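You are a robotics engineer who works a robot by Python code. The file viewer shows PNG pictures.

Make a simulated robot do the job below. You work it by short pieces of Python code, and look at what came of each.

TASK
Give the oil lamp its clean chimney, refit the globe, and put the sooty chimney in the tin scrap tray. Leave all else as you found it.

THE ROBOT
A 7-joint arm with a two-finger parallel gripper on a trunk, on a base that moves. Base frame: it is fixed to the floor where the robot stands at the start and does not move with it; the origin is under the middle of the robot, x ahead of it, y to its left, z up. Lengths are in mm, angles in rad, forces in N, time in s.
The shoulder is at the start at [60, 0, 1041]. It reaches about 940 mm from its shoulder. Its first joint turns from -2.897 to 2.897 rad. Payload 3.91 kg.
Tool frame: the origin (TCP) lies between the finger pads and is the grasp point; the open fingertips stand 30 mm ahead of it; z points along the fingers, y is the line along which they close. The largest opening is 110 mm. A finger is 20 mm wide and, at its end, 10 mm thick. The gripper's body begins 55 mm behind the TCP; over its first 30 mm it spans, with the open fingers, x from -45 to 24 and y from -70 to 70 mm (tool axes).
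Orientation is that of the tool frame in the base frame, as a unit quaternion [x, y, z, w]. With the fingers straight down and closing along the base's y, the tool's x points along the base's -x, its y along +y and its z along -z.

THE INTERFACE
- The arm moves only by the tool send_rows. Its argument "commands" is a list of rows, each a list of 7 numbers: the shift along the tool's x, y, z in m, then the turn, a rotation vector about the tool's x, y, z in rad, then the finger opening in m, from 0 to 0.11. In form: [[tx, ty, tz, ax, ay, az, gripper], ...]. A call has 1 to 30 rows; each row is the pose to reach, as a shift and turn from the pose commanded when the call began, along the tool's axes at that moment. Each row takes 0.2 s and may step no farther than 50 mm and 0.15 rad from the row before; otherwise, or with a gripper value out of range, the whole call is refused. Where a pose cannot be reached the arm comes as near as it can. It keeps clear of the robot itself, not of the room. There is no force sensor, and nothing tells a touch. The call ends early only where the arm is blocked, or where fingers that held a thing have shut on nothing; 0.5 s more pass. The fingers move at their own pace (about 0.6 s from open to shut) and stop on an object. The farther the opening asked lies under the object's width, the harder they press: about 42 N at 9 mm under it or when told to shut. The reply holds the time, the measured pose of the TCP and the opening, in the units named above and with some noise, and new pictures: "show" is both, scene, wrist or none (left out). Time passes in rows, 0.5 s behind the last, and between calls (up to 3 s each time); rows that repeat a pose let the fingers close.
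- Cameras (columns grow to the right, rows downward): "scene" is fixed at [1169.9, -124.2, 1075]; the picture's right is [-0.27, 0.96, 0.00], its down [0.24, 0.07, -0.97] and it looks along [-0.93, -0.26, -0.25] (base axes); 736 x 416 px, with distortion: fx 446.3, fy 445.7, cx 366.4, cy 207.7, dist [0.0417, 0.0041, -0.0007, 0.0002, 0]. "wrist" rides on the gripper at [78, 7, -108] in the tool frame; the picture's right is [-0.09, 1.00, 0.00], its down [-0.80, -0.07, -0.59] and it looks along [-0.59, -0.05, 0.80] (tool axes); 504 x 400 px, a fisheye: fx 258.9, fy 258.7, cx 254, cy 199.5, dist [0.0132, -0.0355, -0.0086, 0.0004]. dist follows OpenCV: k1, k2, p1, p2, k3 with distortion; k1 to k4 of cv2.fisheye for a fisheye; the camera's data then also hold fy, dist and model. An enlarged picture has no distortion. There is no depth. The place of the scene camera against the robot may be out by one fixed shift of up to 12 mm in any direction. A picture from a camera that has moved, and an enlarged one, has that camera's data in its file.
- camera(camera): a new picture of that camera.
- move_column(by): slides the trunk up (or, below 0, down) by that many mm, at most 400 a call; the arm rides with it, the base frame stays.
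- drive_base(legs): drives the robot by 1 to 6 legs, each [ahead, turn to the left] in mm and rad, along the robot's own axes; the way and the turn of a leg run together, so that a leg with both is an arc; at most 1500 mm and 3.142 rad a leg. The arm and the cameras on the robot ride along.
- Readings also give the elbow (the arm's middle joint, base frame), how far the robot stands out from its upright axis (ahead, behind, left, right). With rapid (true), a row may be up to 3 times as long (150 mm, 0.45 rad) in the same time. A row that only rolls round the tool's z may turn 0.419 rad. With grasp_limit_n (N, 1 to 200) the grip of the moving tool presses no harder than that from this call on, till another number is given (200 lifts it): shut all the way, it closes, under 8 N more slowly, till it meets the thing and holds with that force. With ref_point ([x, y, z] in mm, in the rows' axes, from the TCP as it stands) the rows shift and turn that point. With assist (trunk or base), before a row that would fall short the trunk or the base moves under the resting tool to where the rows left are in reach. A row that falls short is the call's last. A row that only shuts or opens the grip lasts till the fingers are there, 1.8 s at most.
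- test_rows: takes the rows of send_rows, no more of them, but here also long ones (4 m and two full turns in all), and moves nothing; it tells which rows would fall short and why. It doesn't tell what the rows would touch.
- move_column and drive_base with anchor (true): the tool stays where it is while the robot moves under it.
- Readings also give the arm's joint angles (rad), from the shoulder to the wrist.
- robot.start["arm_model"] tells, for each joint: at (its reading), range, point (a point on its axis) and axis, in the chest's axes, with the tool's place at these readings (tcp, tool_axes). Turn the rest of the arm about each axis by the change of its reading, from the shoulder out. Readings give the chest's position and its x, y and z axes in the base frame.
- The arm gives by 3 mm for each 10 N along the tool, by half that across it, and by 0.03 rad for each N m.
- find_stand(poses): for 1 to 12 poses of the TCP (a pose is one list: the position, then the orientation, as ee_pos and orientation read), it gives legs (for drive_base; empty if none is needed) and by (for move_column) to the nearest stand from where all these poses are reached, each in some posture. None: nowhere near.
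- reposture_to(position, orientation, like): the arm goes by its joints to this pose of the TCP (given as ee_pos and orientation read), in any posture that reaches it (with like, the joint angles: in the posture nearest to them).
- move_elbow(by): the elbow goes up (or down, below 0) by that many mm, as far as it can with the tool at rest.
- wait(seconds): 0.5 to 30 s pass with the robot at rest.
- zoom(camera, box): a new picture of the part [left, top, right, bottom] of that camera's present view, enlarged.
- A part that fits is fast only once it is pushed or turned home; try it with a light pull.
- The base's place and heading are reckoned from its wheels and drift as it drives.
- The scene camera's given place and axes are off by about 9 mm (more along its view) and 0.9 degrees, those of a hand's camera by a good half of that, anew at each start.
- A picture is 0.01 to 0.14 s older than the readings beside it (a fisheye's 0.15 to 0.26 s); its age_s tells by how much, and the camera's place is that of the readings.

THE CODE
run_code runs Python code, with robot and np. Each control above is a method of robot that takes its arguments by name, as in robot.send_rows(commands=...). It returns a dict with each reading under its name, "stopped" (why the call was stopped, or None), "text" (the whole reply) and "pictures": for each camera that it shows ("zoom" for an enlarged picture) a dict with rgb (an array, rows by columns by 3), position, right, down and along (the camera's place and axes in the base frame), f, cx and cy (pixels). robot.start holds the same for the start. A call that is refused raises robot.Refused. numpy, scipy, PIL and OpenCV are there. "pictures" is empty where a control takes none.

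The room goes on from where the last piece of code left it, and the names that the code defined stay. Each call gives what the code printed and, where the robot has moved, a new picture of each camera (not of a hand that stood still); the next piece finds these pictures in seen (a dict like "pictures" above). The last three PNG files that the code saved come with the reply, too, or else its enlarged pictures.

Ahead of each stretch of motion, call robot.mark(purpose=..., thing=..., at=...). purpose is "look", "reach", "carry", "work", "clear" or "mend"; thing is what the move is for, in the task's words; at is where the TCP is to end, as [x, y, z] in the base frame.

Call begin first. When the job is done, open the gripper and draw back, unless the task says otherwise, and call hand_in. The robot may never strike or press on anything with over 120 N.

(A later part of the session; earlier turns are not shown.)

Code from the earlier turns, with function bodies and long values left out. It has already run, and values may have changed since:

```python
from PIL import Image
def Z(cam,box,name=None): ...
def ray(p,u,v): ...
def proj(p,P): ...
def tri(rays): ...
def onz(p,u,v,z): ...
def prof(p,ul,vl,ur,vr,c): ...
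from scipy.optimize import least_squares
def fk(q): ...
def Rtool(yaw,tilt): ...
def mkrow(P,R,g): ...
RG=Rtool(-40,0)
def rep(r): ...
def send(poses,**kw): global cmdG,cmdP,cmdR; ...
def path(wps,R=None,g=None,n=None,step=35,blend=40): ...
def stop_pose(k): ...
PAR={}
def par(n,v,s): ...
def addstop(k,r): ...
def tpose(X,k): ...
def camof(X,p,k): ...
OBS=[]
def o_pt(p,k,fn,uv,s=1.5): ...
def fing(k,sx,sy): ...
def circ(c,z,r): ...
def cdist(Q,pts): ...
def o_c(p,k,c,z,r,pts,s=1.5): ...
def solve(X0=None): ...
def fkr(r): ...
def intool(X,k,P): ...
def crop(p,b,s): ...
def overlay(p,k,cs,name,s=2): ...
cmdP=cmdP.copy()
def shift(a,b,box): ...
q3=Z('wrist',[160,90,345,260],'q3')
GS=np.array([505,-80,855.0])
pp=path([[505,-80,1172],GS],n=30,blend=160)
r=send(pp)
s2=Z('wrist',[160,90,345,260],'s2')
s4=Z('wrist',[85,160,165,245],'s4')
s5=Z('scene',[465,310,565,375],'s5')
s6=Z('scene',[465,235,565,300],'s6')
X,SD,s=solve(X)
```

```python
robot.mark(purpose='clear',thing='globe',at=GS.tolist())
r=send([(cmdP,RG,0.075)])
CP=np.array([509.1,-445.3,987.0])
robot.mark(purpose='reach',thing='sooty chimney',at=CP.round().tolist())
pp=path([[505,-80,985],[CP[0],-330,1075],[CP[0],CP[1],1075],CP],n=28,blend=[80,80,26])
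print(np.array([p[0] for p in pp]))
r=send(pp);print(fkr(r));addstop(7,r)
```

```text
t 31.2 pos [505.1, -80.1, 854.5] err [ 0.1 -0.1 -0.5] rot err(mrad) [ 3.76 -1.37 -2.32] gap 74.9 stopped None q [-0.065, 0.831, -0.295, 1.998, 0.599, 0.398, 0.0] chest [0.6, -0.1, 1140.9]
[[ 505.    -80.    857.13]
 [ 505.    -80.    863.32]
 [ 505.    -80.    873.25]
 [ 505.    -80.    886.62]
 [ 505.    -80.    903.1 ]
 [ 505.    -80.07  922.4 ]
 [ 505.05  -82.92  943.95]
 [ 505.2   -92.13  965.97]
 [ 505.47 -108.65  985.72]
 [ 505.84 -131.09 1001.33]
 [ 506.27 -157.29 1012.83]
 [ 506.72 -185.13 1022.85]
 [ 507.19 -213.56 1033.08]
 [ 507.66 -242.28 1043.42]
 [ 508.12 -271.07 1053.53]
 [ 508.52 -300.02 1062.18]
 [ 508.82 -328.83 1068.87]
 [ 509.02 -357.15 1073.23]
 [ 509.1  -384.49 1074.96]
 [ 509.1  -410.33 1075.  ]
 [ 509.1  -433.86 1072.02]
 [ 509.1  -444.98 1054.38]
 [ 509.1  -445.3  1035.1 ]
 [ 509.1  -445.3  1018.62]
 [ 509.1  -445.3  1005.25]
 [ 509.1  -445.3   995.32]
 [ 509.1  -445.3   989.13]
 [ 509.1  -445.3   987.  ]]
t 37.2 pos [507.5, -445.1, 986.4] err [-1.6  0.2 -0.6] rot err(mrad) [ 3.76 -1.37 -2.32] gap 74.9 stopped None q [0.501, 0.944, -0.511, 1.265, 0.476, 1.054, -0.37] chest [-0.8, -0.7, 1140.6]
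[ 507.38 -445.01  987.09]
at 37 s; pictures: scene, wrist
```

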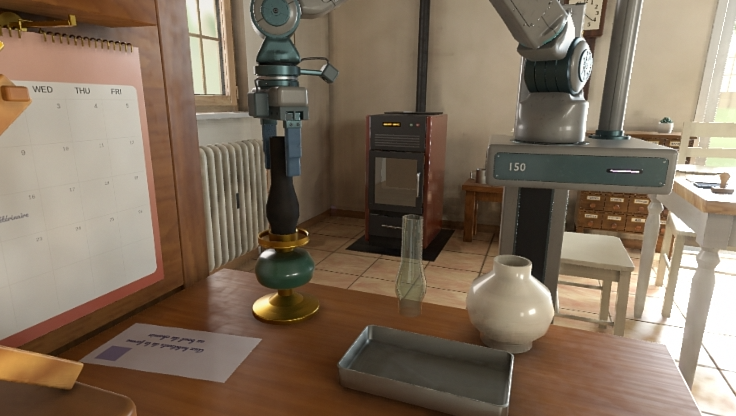

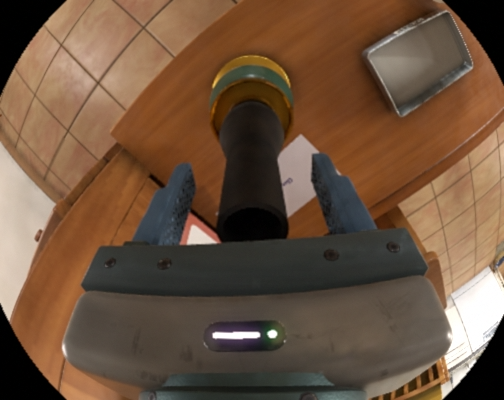

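```python
t1=Z('wrist',[160,90,345,260],'t1')
t2=Z('wrist',[200,50,305,155],'t2')
t3=Z('scene',[225,120,345,195],'t3')
t4=Z('scene',[465,235,565,300]);t5=Z('scene',[465,310,565,375])
print('globe moved on release',shift(s5,t5,(130,120,500,290)))
```

```text
t1 2.44 times; it has an f, cx and cy of its own 632.0 256.4 322.5 (504, 504, 3)
t2 3.97 times; it has an f, cx and cy of its own 1027.9 258.8 682.5 (504, 504, 3)
t3 5.55 times; it has an f, cx and cy of its own 2475.8 817.9 486.1 (416, 736, 3)
None 6.40 times; it has an f, cx and cy of its own 2857.4 -576.7 -174.0 (416, 736, 3)
None 6.41 times; it has an f, cx and cy of its own 2860.9 -575.5 -650.3 (416, 736, 3)
globe moved on release (3.07, 1.01, 0.97)
at 37 s; pictures: t1.png, t2.png, t3.png
```

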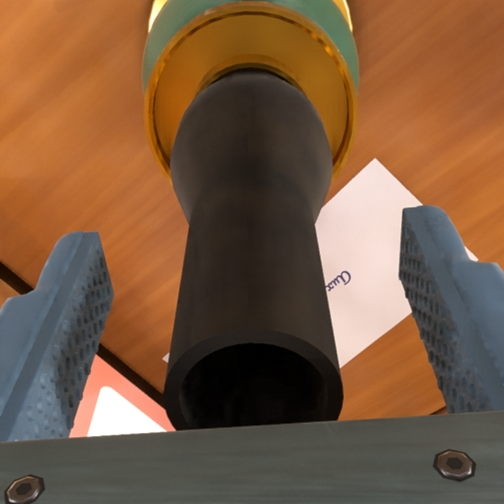

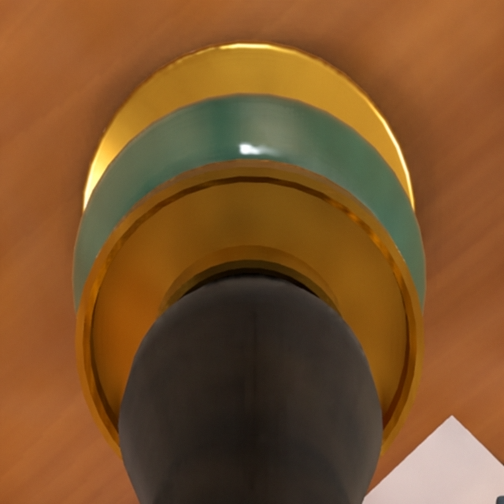

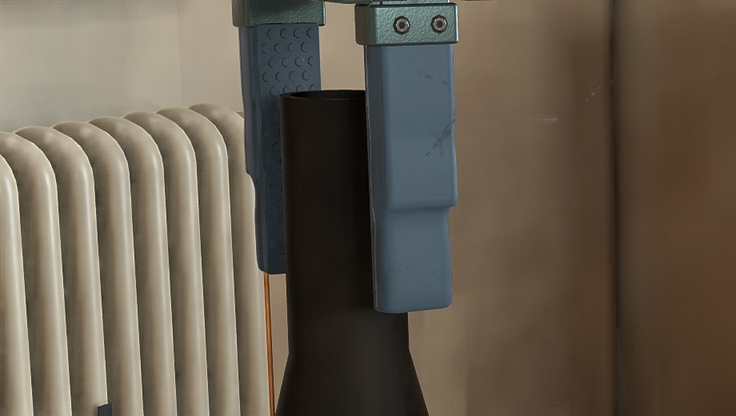

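```python
par('p7',[0,0,0],1.0)
o_c(t1,7,'L','zct','rct',[(164,395),(343,393),(254,329)],1)
o_pt(t3,None,fing(7,-1,1),(374,309),2);o_pt(t3,None,fing(7,-1,-1),(269,274),2)
X,SD,s=solve(X)
print(X['L'],tpose(X,7)[0],intool(X,7,np.r_[X['L'],X['zct']]),[o(X).round(1).tolist() for o in OBS[-3:]])
```

```text
[ 508.53 -445.97] [ 508.06 -445.67  986.77] [ -0.51   0.17 -25.45] [[-0.4, -0.2, 0.7], [-0.5, -0.5], [-0.7, -0.8]]
at 37 s; pictures: none, as the robot has not moved
```

```python
r=send([(cmdP,RG,0.0)],grasp_limit_n=30)
u1=Z('wrist',[160,90,345,260]);u2=Z('scene',[225,120,345,195]);u2b=Z('scene',[230,200,340,270]);u2c=Z('wrist',[200,50,305,155])
if 30<r['finger_gap']<35:
    robot.mark(purpose='carry',thing='sooty chimney',at=[637,-184,861])
    r=send(path([CP+[0,0,65]],n=9));addstop(8,r)
    u3=Z('wrist',[160,90,345,260],'u3');u4=Z('scene',[230,185,340,255],'u4');u5=Z('wrist',[200,40,305,145],'u5')
    print('rim in wrist',shift(u1,u3,(170,315,340,410)))
```

```text
t 39.1 pos [507.8, -445.6, 986.6] err [-1.3 -0.3 -0.4] rot err(mrad) [ 3.76 -1.37 -2.32] gap 34.0 stopped None q [0.503, 0.946, -0.511, 1.26, 0.476, 1.058, -0.368] chest [-1.0, -0.6, 1140.6]
None 2.44 times; it has an f, cx and cy of its own 632.0 256.4 322.5 (504, 504, 3)
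None 5.55 times; it has an f, cx and cy of its own 2475.8 817.9 486.1 (416, 736, 3)
None 5.94 times; it has an f, cx and cy of its own 2651.4 849.8 45.6 (416, 736, 3)
None 3.97 times; it has an f, cx and cy of its own 1027.9 258.8 682.5 (504, 504, 3)
t 41.3 pos [507.9, -445.9, 1052.8] err [-1.2 -0.6  0.8] rot err(mrad) [ 7.01  1.71 -2.32] gap 34.0 stopped None q [0.496, 0.867, -0.532, 1.215, 0.435, 1.175, -0.339] chest [-0.8, -0.8, 1140.6]
u3 2.44 times; it has an f, cx and cy of its own 632.0 256.4 322.5 (504, 504, 3)
u4 5.93 times; it has an f, cx and cy of its own 2648.3 849.3 134.9 (416, 736, 3)
u5 3.82 times; it has an f, cx and cy of its own 990.1 258.8 715.6 (504, 504, 3)
rim in wrist (0.01, -0.06, 0.995)
at 41 s; pictures: scene, wrist, u3.png, u4.png, u5.png
```

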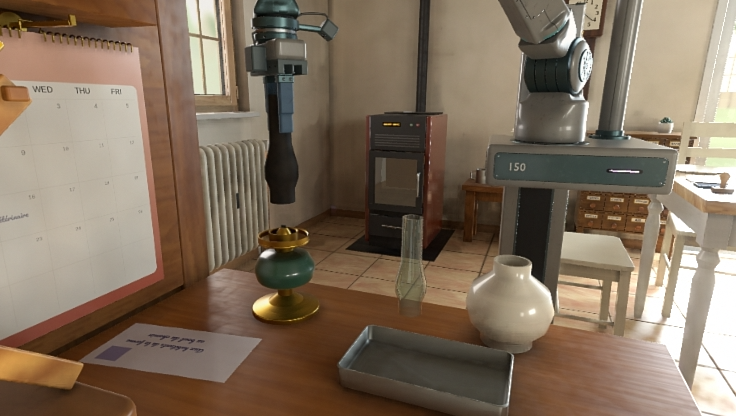

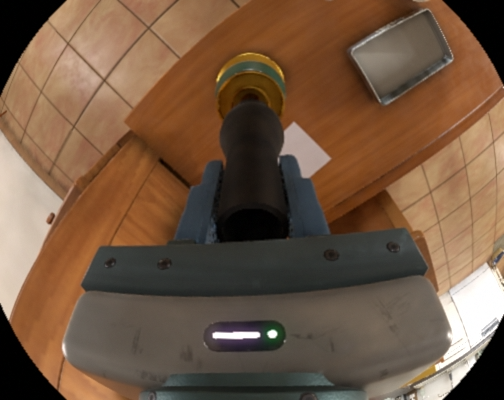

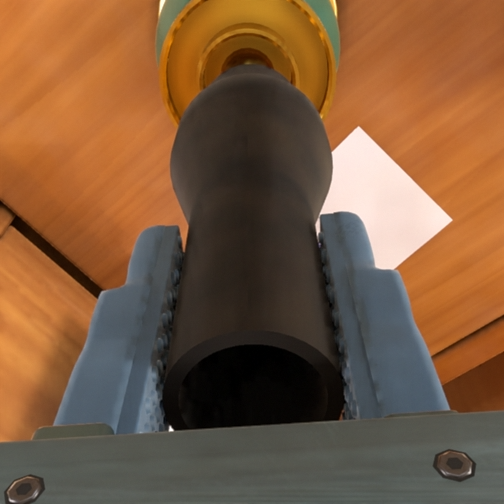

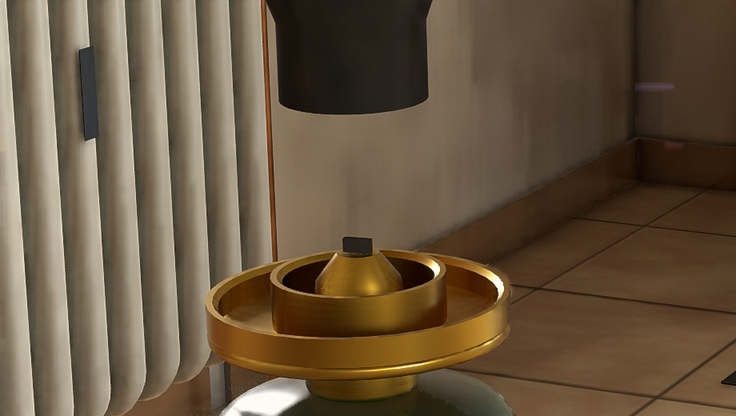

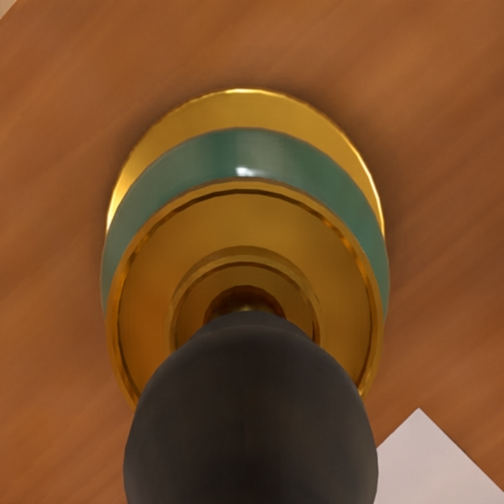

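```python
print('sooty bottom',prof(camof(X,u4,None),279,102,428,97,X['L']))
SP=np.array([640,-343,859.0])
robot.mark(purpose='carry',thing='sooty chimney',at=SP.tolist())
pp=path([[SP[0],SP[1],1052],SP],n=19,blend=70)
print(robot.test_rows(commands=[mkrow(*p) for p in pp])['text'])
r=send(pp);print(fkr(r));addstop(9,r)
v1=Z('scene',[250,225,390,375],'v1');v2=Z('wrist',[160,90,345,260],'v2');v3=Z('scene',[275,315,375,380],'v3')
print('rim in wrist',shift(u1,v2,(170,315,340,410)))
```

```text
sooty bottom dia 40.7 off 0.5 z 906.8
every row is in reach
t 45.5 pos [639.1, -342.7, 858.7] err [-0.9  0.3 -0.3] rot err(mrad) [ 7.01  1.71 -2.32] gap 34.0 stopped None q [0.337, 1.251, -0.442, 0.993, 0.508, 0.997, -0.08] chest [-1.1, -0.4, 1140.5]
[ 638.82 -342.7   858.84]
v1 2.79 times; it has an f, cx and cy of its own 1243.2 496.8 -48.3 (416, 736, 3)
v2 2.44 times; it has an f, cx and cy of its own 632.0 256.4 322.5 (504, 504, 3)
v3 6.44 times; it has an f, cx and cy of its own 2875.0 633.7 -689.6 (416, 736, 3)
rim in wrist (-0.37, -0.01, 0.978)
at 45 s; pictures: scene, wrist, v1.png, v2.png, v3.png
```

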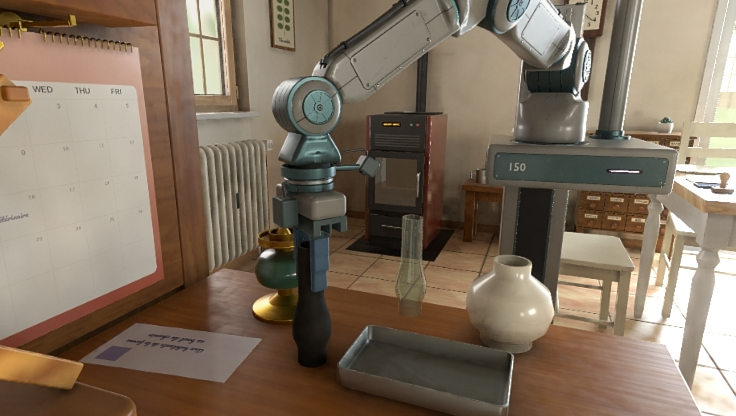

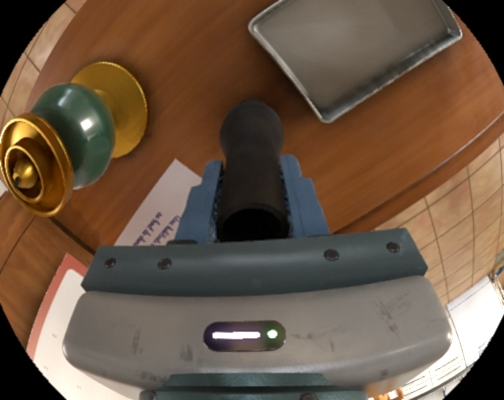

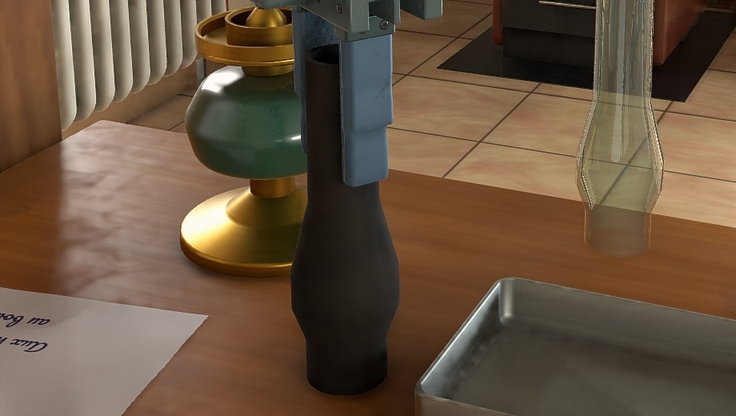

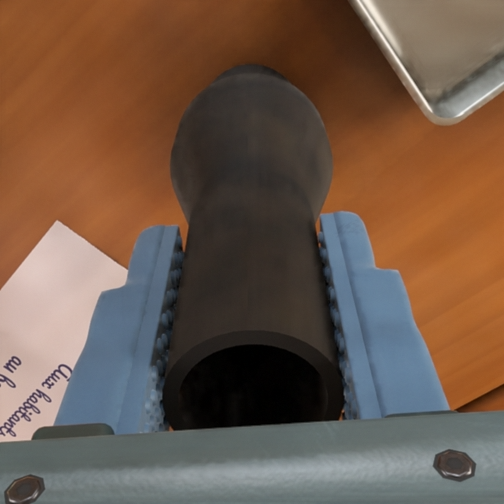

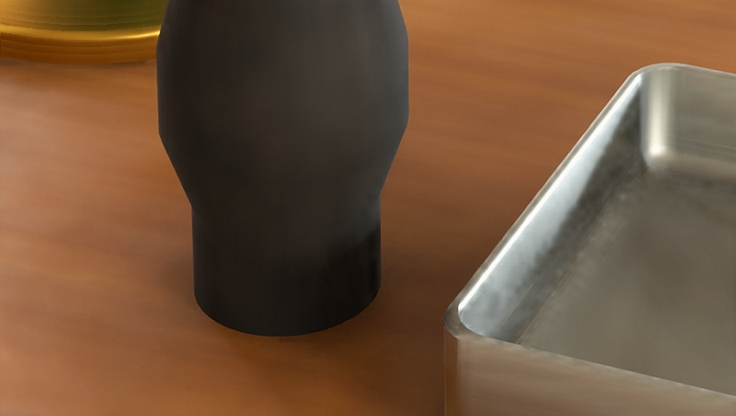

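```python
def fitc(p,k,pts,z,r,c0):
    cam=camof(X,p,k);s=least_squares(lambda c:cdist(proj(cam,circ(c,z,r)),pts),c0);return s.x,s.fun.round(1)
for z in(714,715,716,717): print(z,fitc(v3,None,[(194,290),(381,278),(280,336),(340,325),(225,327)],z,20.4,[640,-343]))
overlay(seen['wrist'],9,[circ(X['L'],X['zt'][0],X['rf'][0]),circ(X['L'],856.5,24.4),circ(X['L'],850.6,42.2)],'o1',3)
```

```text
714 (array([ 638.22, -343.25]), array([ 0.3,  0.2, -0.8,  0.5,  0.3]))
715 (array([ 639.61, -342.65]), array([ 0.1, -0. , -0.8,  0.5,  0.3]))
716 (array([ 640.99, -342.06]), array([-0.2, -0.3, -0.7,  0.5,  0.3]))
717 (array([ 642.38, -341.46]), array([-0.4, -0.6, -0.7,  0.6,  0.3]))
Traceback (most recent call last):
  File "code36", line 5, in <module>
    overlay(seen['wrist'],9,[circ(X['L'],X['zt'][0],X['rf'][0]),circ(X['L'],856.5,24.4),circ(X['L'],850.6,42.2)],'o1',3)
    ~~~~~~~^^^^^^^^^^^^^^^^^^^^^^^^^^^^^^^^^^^^^^^^^^^^^^^^^^^^^^^^^^^^^^^^^^^^^^^^^^^^^^^^^^^^^^^^^^^^^^^^^^^^^^^^^^^^^
  File "code21", line 7, in overlay
    for u,v in proj(camof(X,p,k),c)[::3]:
                    ~~~~~^^^^^^^
  File "code15", line 24, in camof
    P,R=tpose(X,k);o=P+R@(CT+X['wp']);M=R@Rot.from_rotvec(X['wr']/1000).as_matrix()@CR
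        ~~~~~^^^^^
  File "code15", line 20, in tpose
    P,R=stop_pose(k);return P+X['p%d'%k],Rot.from_rotvec(X['r%d'%k]/1000).as_matrix()@R
                              ~^^^^^^^^^
KeyError: 'p9'
at 45 s; pictures: none, as the robot has not moved
```

```python
W9=seen['wrist']
robot.mark(purpose='clear',thing='sooty chimney',at=SP.tolist())
r=send([(cmdP,RG,0.07)])
NP=np.array([459.3,-236.8,859.4])
robot.mark(purpose='reach',thing='clean chimney',at=NP.round().tolist())
pp=path([[SP[0],SP[1],945],[NP[0],NP[1],945],NP],n=19,blend=36)
r=send(pp);print(fkr(r));addstop(10,r)
```

```text
t 46.0 pos [639.3, -342.1, 855.8] err [-0.7  0.9 -3.2] rot err(mrad) [ 7.01  1.71 -2.32] gap 69.9 stopped None q [0.339, 1.251, -0.44, 0.993, 0.508, 0.995, -0.08] chest [-1.0, -0.5, 1140.3]
t 50.1 pos [458.2, -235.7, 860.5] err [-1.1  1.1  1.1] rot err(mrad) [ 7.01  1.71 -2.32] gap 69.9 stopped None q [0.257, 0.843, -0.347, 1.96, 0.632, 0.454, -0.375] chest [-0.8, -0.5, 1140.5]
[ 458.23 -235.44  859.32]
at 50 s; pictures: scene, wrist
```

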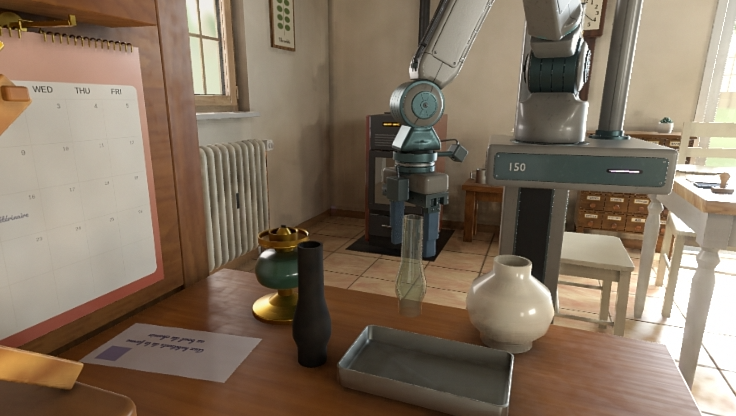

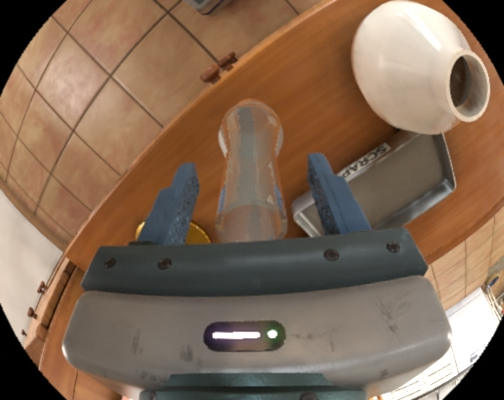

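```python
w1=Z('wrist',[160,90,345,260],'w1');w2=Z('scene',[350,205,470,325],'w2');w3=Z('scene',[360,200,460,265],'w3')
```

```text
w1 2.44 times; it has an f, cx and cy of its own 632.0 256.4 322.5 (504, 504, 3)
w2 3.47 times; it has an f, cx and cy of its own 1549.0 217.0 9.3 (416, 736, 3)
w3 6.39 times; it has an f, cx and cy of its own 2853.8 89.7 49.1 (416, 736, 3)
at 50 s; pictures: w1.png, w2.png, w3.png
```

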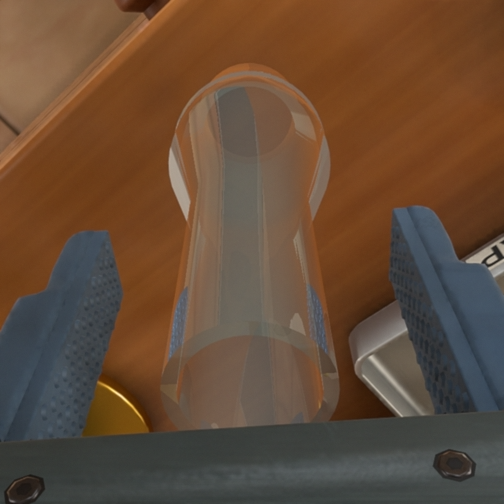

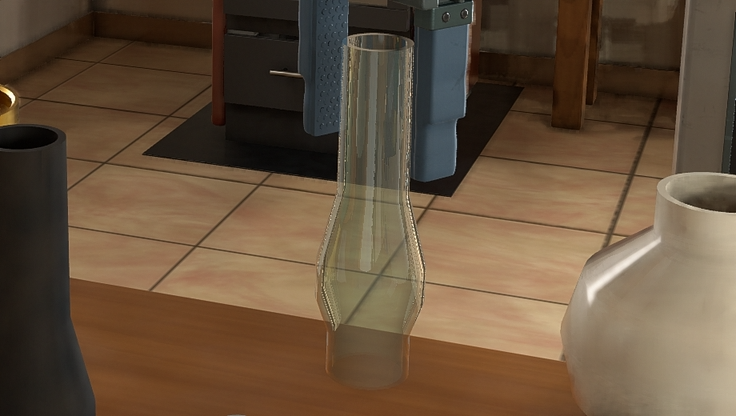

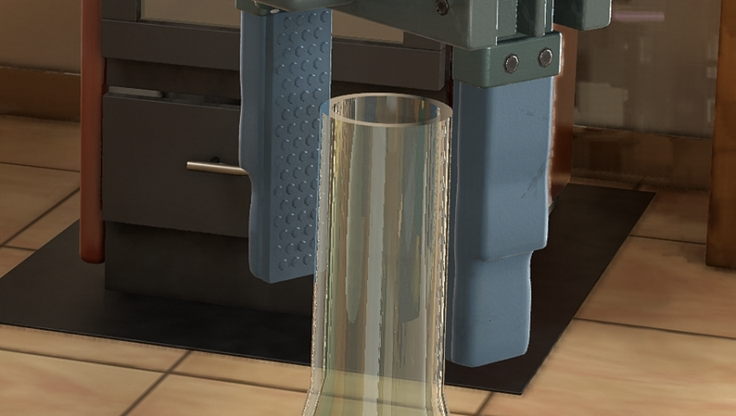

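```python
r=send([(cmdP,RG,0.0)],grasp_limit_n=30);addstop(11,r)
x1=Z('wrist',[160,90,345,260],'x1');x2=Z('scene',[350,205,470,325],'x2');x3=Z('scene',[360,200,460,265])
Image.fromarray(np.hstack([crop(v2,(140,40,370,440),2.5),crop(x1,(140,40,370,440),2.5)])).save('cmp.png')
```

```text
t 52.1 pos [458.3, -235.9, 860.3] err [-1.   0.9  0.9] rot err(mrad) [ 5.13  2.39 -2.32] gap 32.6 stopped None q [0.257, 0.845, -0.347, 1.958, 0.632, 0.454, -0.375] chest [-1.0, -0.5, 1140.5]
x1 2.44 times; it has an f, cx and cy of its own 632.0 256.4 322.5 (504, 504, 3)
x2 3.47 times; it has an f, cx and cy of its own 1549.0 217.0 9.3 (416, 736, 3)
None 6.39 times; it has an f, cx and cy of its own 2853.8 89.7 49.1 (416, 736, 3)
at 52 s; pictures: scene, wrist, x1.png, x2.png, cmp.png
```

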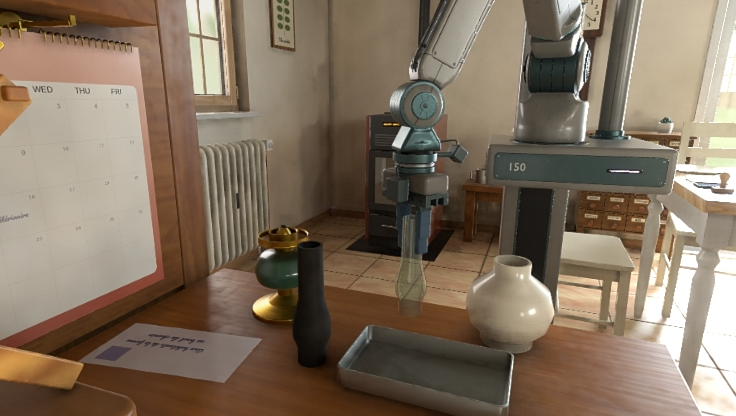

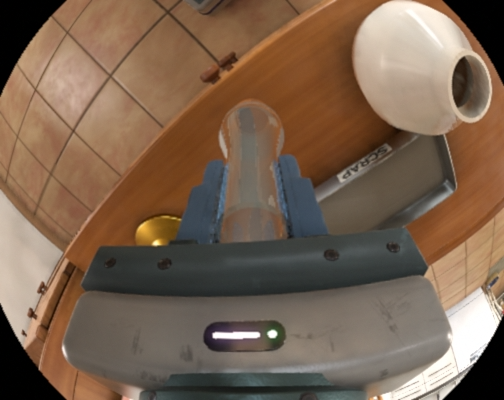

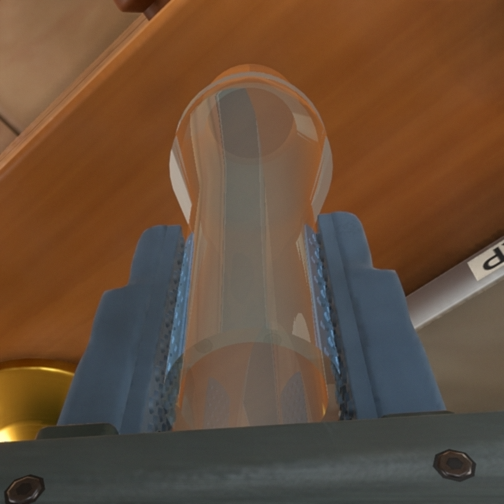

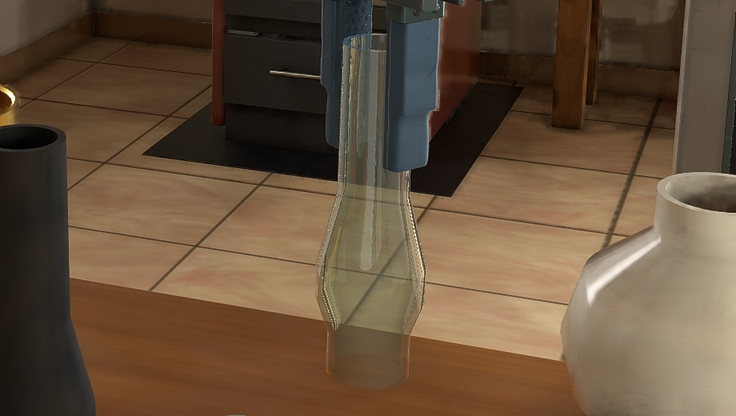

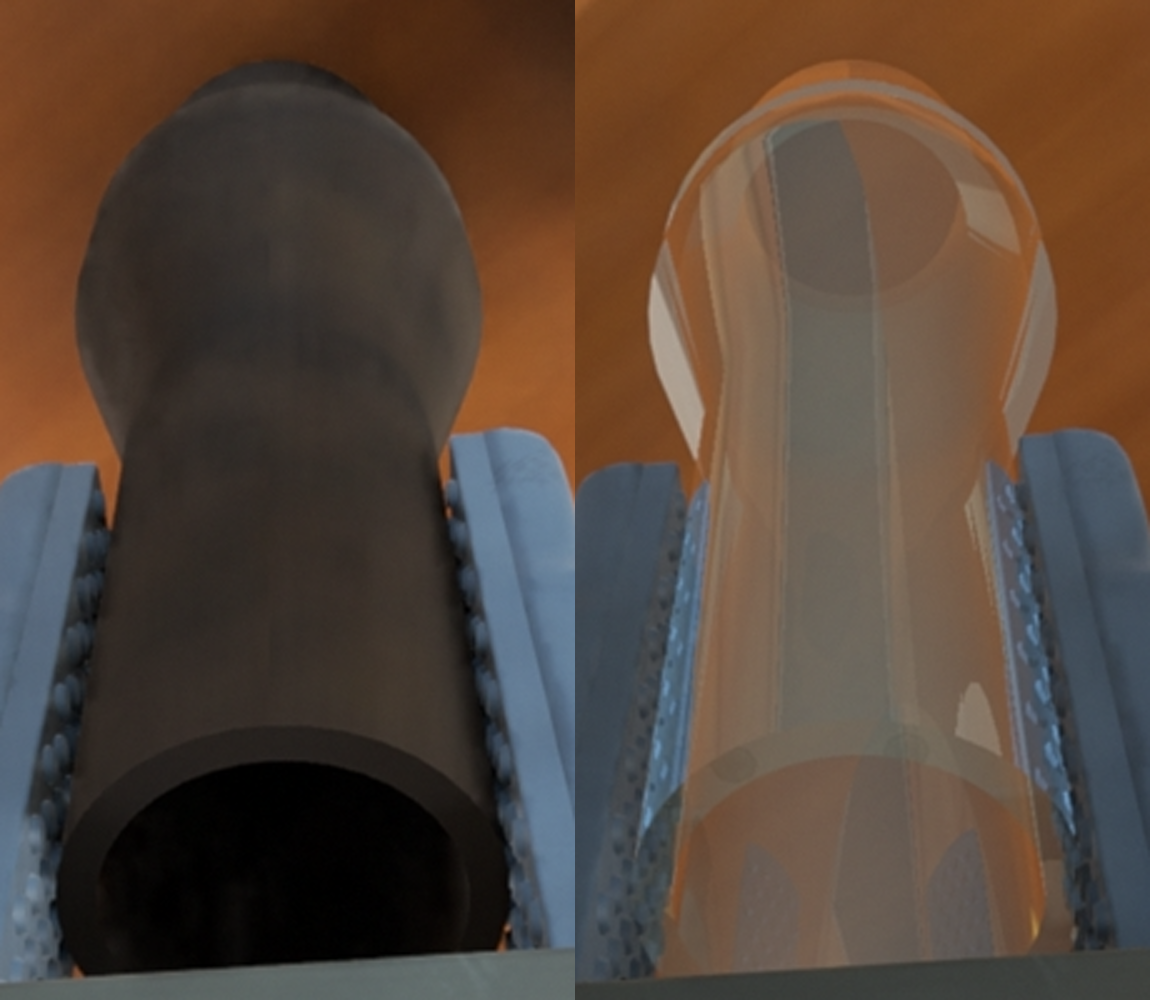

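```python
robot.mark(purpose='carry',thing='clean chimney',at=CP.round().tolist())
pp=path([[NP[0],NP[1],1050],[CP[0],CP[1],1050],CP+[0,0,26]],n=20,blend=[90,18])
r=send(pp);print(fkr(r));addstop(12,r)
```

```text
t 56.8 pos [509.0, -445.9, 1013.0] err [-0.1 -0.6  0. ] rot err(mrad) [ 7.01  1.71 -2.32] gap 32.6 stopped None q [0.487, 0.92, -0.541, 1.243, 0.478, 1.11, -0.365] chest [-0.9, -0.8, 1140.6]
[ 508.88 -444.65 1012.4 ]
at 57 s; pictures: scene, wrist
```

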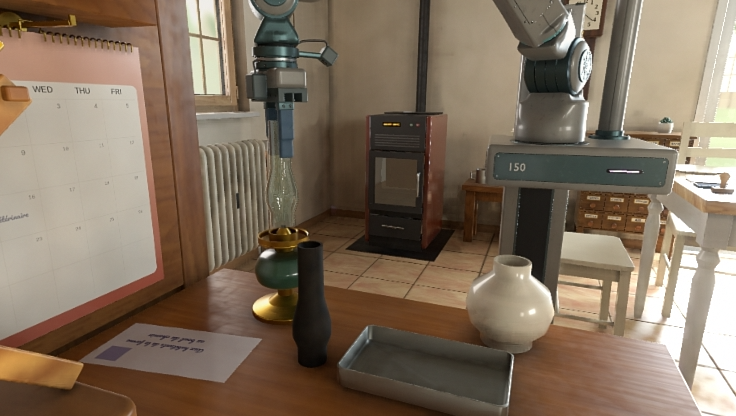

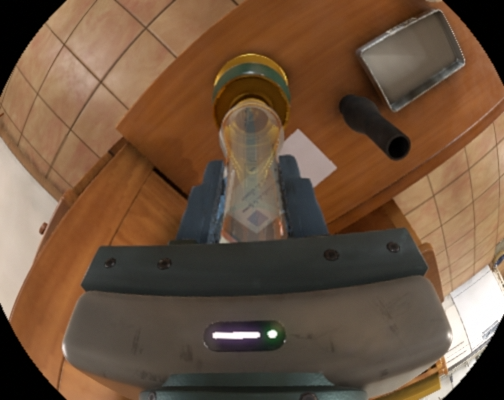

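```python
y1=Z('scene',[230,185,340,255],'y1');y2=Z('wrist',[210,70,295,155],'y2');y3=Z('wrist',[160,90,345,260],'y3')
```

```text
y1 5.93 times; it has an f, cx and cy of its own 2648.3 849.3 134.9 (416, 736, 3)
y2 5.14 times; it has an f, cx and cy of its own 1330.0 260.4 735.0 (504, 504, 3)
y3 2.44 times; it has an f, cx and cy of its own 632.0 256.4 322.5 (504, 504, 3)
at 57 s; pictures: y1.png, y2.png, y3.png
```

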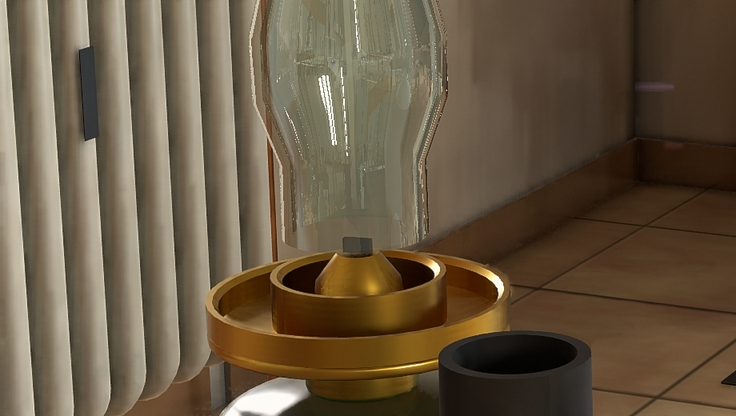

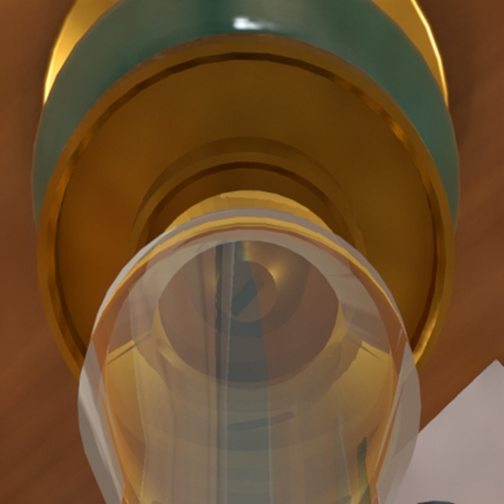

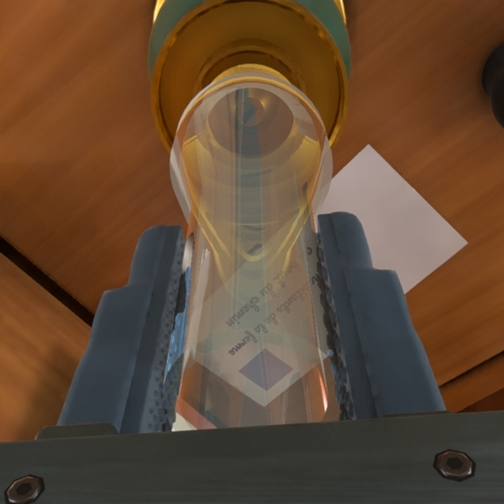

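```python
def fill():
    for n in PAR:
        if n not in X: X[n]=PAR[n][0].copy()
fill()
print('foot',prof(camof(X,y1,None),281,237,428,231,X['L']))
print('bulge',prof(camof(X,y1,None),250,40,446,36,X['L']))
print('collar',prof(camof(X,y1,None),270,276,447,270,X['L']))
cg=fitc(y2,12,[(37,250),(454,245),(247,42)],850.4,42.2,X['L']);print('gallery',cg)
cc=fitc(y2,12,[(247,137),(131,240),(364,240)],856.6,24.4,X['L']);print('collar',cc)
cf=fitc(y2,12,[(248,190),(168,228),(331,228)],868.2,20.4,X['L']);print('foot',cf)
print('foot - collar',cf[0]-cc[0],cf[0]-cg[0])
overlay(y2,12,[circ(cg[0],850.4,42.2),circ(cg[0],856.6,24.4),circ(cg[0],868.2,20.4),circ(cg[0],868.2,17.4)],'o1',2)
```

```text
foot dia 40.7 off -0.7 z 868.0
bulge dia 53.2 off -0.3 z 924.3
collar dia 49.1 off 0.1 z 856.7
gallery (array([ 508.81, -446.09]), array([ 1.5,  1.5, -0.3]))
collar (array([ 507.45, -444.26]), array([ 1.6, -3.6, -3.6]))
foot (array([ 509.44, -445.76]), array([-0.4,  0.3,  0.3]))
foot - collar [ 1.99 -1.5 ] [0.63 0.34]
at 57 s; pictures: o1.png
```

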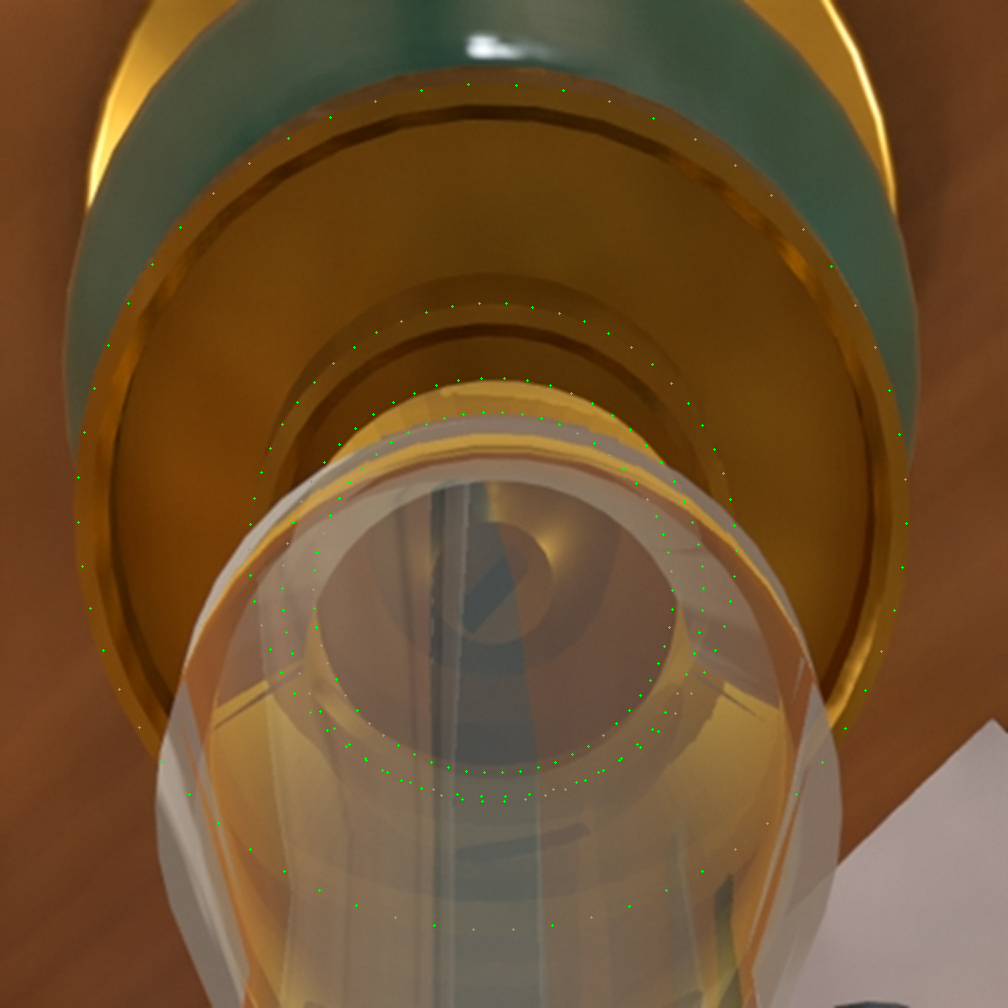

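```python
CP2=np.array([508.4,-445.15,984.3])
robot.mark(purpose='carry',thing='clean chimney',at=CP2.round().tolist())
r=send(path([[CP2[0],CP2[1],1006],CP2],n=9,blend=3));print(fkr(r));addstop(13,r)
```

```text
t 58.6 pos [507.4, -445.4, 986.8] err [-1.   -0.25  2.5 ] rot err(mrad) [ 6.32 -0.17 -2.32] gap 32.6 stopped None q [0.494, 0.949, -0.527, 1.262, 0.49, 1.061, -0.375] chest [-1.3, -0.3, 1140.7]
[ 507.21 -445.49  987.34]
at 59 s; pictures: scene, wrist
```

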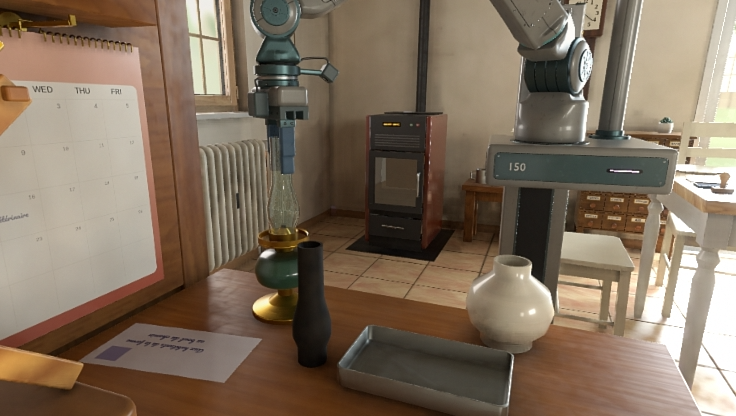

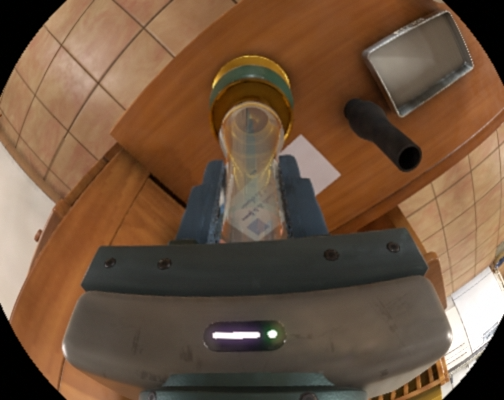

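```python
a1=Z('scene',[230,200,340,270],'a1');a2=Z('scene',[225,120,345,195]);a3=Z('wrist',[160,90,345,260])
Image.fromarray(np.hstack([crop(u2,(220,0,480,416),2),crop(a2,(220,0,480,416),2)])).save('cmp.png')
Image.fromarray(np.hstack([crop(y3,(140,40,370,440),2),crop(a3,(140,40,370,440),2)])).save('cmp2.png')
print(shift(u2,a2,(330,5,430,50)),shift(y3,a3,(190,315,310,380)))
```

```text
a1 5.94 times; it has an f, cx and cy of its own 2651.4 849.8 45.6 (416, 736, 3)
None 5.55 times; it has an f, cx and cy of its own 2475.8 817.9 486.1 (416, 736, 3)
None 2.44 times; it has an f, cx and cy of its own 632.0 256.4 322.5 (504, 504, 3)
(1.32, -1.09, 0.945) (-0.1, 20.0, 0.878)
at 59 s; pictures: a1.png, cmp.png, cmp2.png
```

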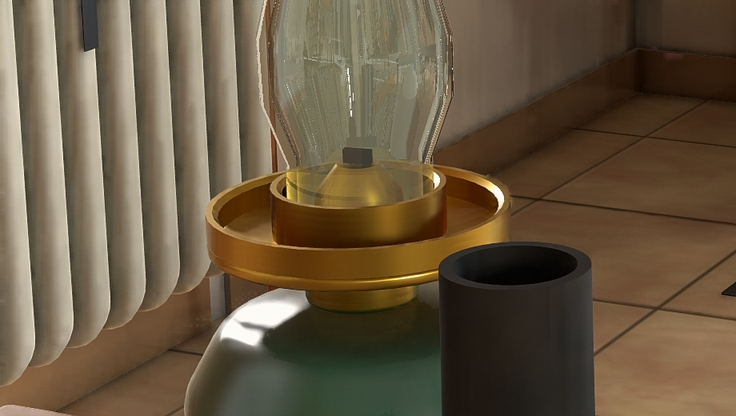

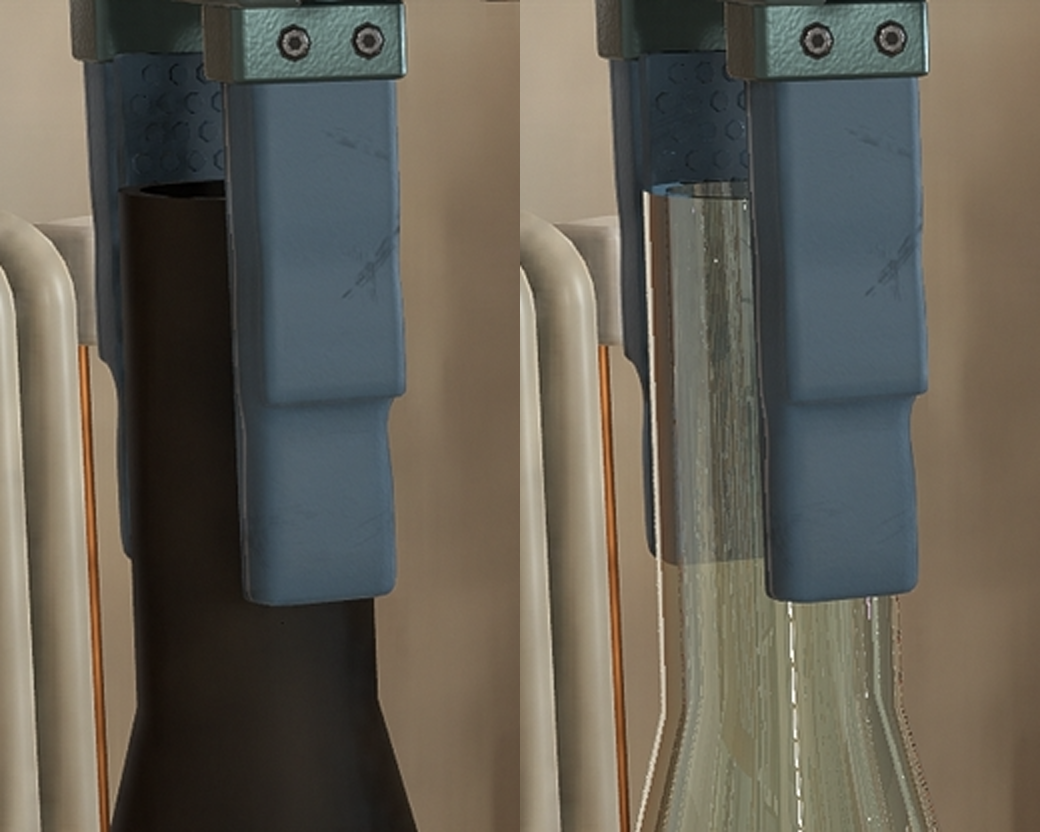

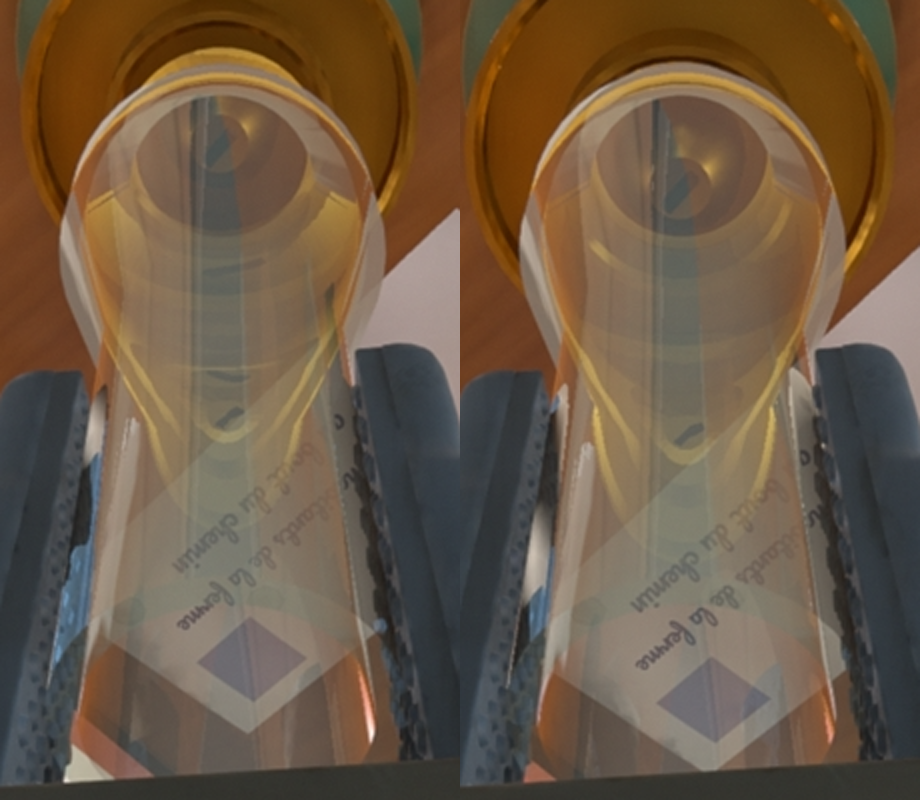

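```python
robot.mark(purpose='clear',thing='clean chimney',at=CP2.round().tolist())
r=send([(cmdP,RG,0.075)])
GS2=np.array([505.3,-79.7,855.2])
robot.mark(purpose='reach',thing='globe',at=GS2.round().tolist())
pp=path([[CP2[0],CP2[1],1075],[CP2[0],-330,1075],[GS2[0],GS2[1],985],GS2],n=27,blend=[26,80,64])
r=send(pp);print(fkr(r));addstop(14,r)
```

```text
t 59.4 pos [507.9, -445.2, 984.7] err [-0.5  -0.05  0.4 ] rot err(mrad) [ 7.01  1.71 -2.32] gap 74.7 stopped None q [0.494, 0.953, -0.525, 1.264, 0.492, 1.056, -0.377] chest [-0.8, -0.7, 1140.5]
t 65.2 pos [506.1, -79.6, 856.5] err [0.8 0.1 1.3] rot err(mrad) [ 6.32 -0.17 -2.32] gap 74.7 stopped None q [-0.082, 0.833, -0.318, 1.997, 0.628, 0.412, -0.024] chest [-0.9, -0.4, 1140.3]
[504.98 -79.21 855.28]
at 65 s; pictures: scene, wrist
```

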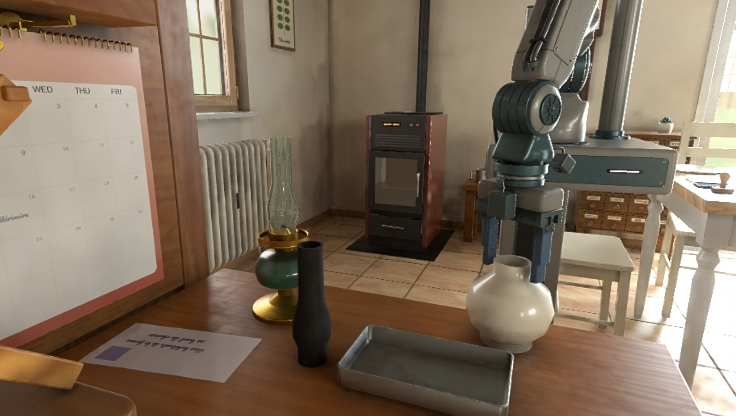

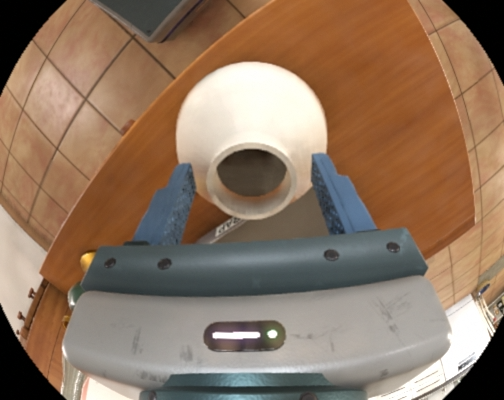

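```python
b1=Z('wrist',[160,90,345,260],'b1');b2=Z('scene',[230,125,340,195],'b2');b3=Z('scene',[230,200,340,270],'b3')
print(shift(s2,b1,(180,175,330,240)))
```

```text
b1 2.44 times; it has an f, cx and cy of its own 632.0 256.4 322.5 (504, 504, 3)
b2 5.95 times; it has an f, cx and cy of its own 2654.4 850.4 491.2 (416, 736, 3)
b3 5.94 times; it has an f, cx and cy of its own 2651.4 849.8 45.6 (416, 736, 3)
(-1.15, -9.96, 0.998)
at 65 s; pictures: b1.png, b2.png, b3.png
```

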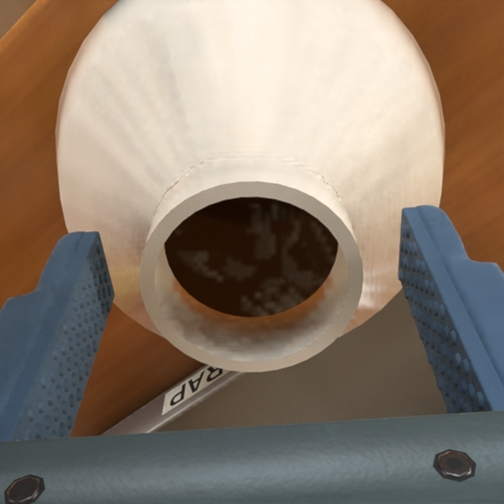

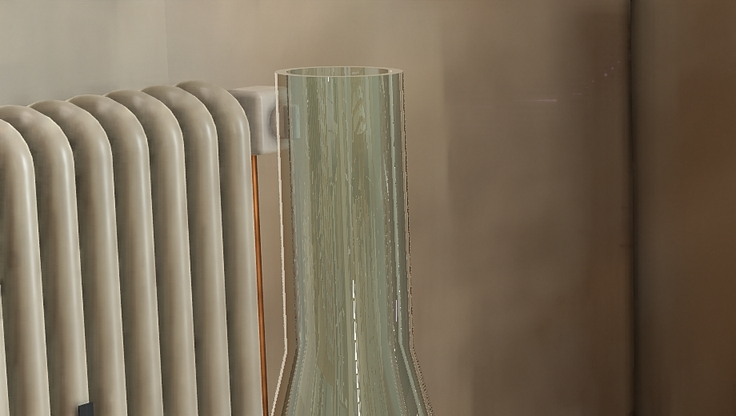

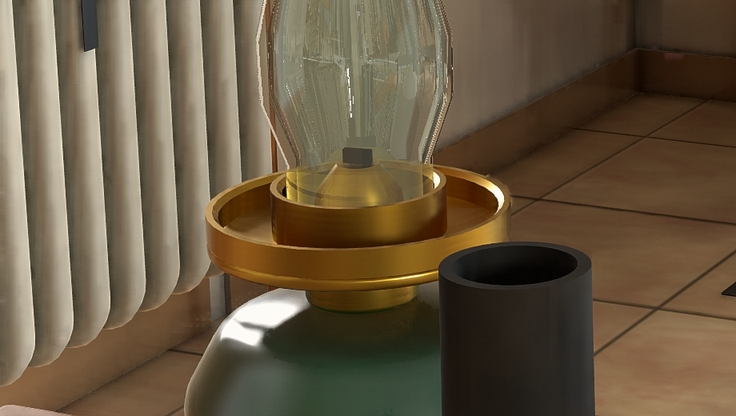

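```python
r=send([(cmdP,RG,0.0)],grasp_limit_n=40)
c0=Z('wrist',[160,90,345,260])
if 49<r['finger_gap']<54:
    robot.mark(purpose='carry',thing='globe',at=[509,-446,981])
    r=send(path([GS2+[0,0,10]],n=4))
    c1=Z('wrist',[160,90,345,260],'c1');c2=Z('scene',[440,225,600,365],'c2')
    print(shift(c0,c1,(180,170,330,235)),shift(s2,c1,(180,175,330,240)))
```

```text
t 66.2 pos [505.7, -79.6, 857.0] err [0.4 0.1 1.8] rot err(mrad) [ 7.01  1.71 -2.32] gap 50.9 stopped None q [-0.082, 0.831, -0.318, 1.998, 0.628, 0.412, -0.024] chest [-0.9, -0.5, 1140.3]
None 2.44 times; it has an f, cx and cy of its own 632.0 256.4 322.5 (504, 504, 3)
t 67.5 pos [504.7, -79.5, 865.6] err [-0.6  0.2  0.4] rot err(mrad) [ 6.32 -0.17 -2.32] gap 50.9 stopped None q [-0.091, 0.81, -0.332, 2.007, 0.618, 0.428, -0.016] chest [-0.8, -0.4, 1140.3]
c1 2.44 times; it has an f, cx and cy of its own 632.0 256.4 322.5 (504, 504, 3)
c2 2.98 times; it has an f, cx and cy of its own 1331.8 -85.6 -51.5 (416, 736, 3)
(-0.01, -0.05, 0.999) (-0.15, -6.21, 0.996)
at 67 s; pictures: scene, wrist, c1.png, c2.png
```

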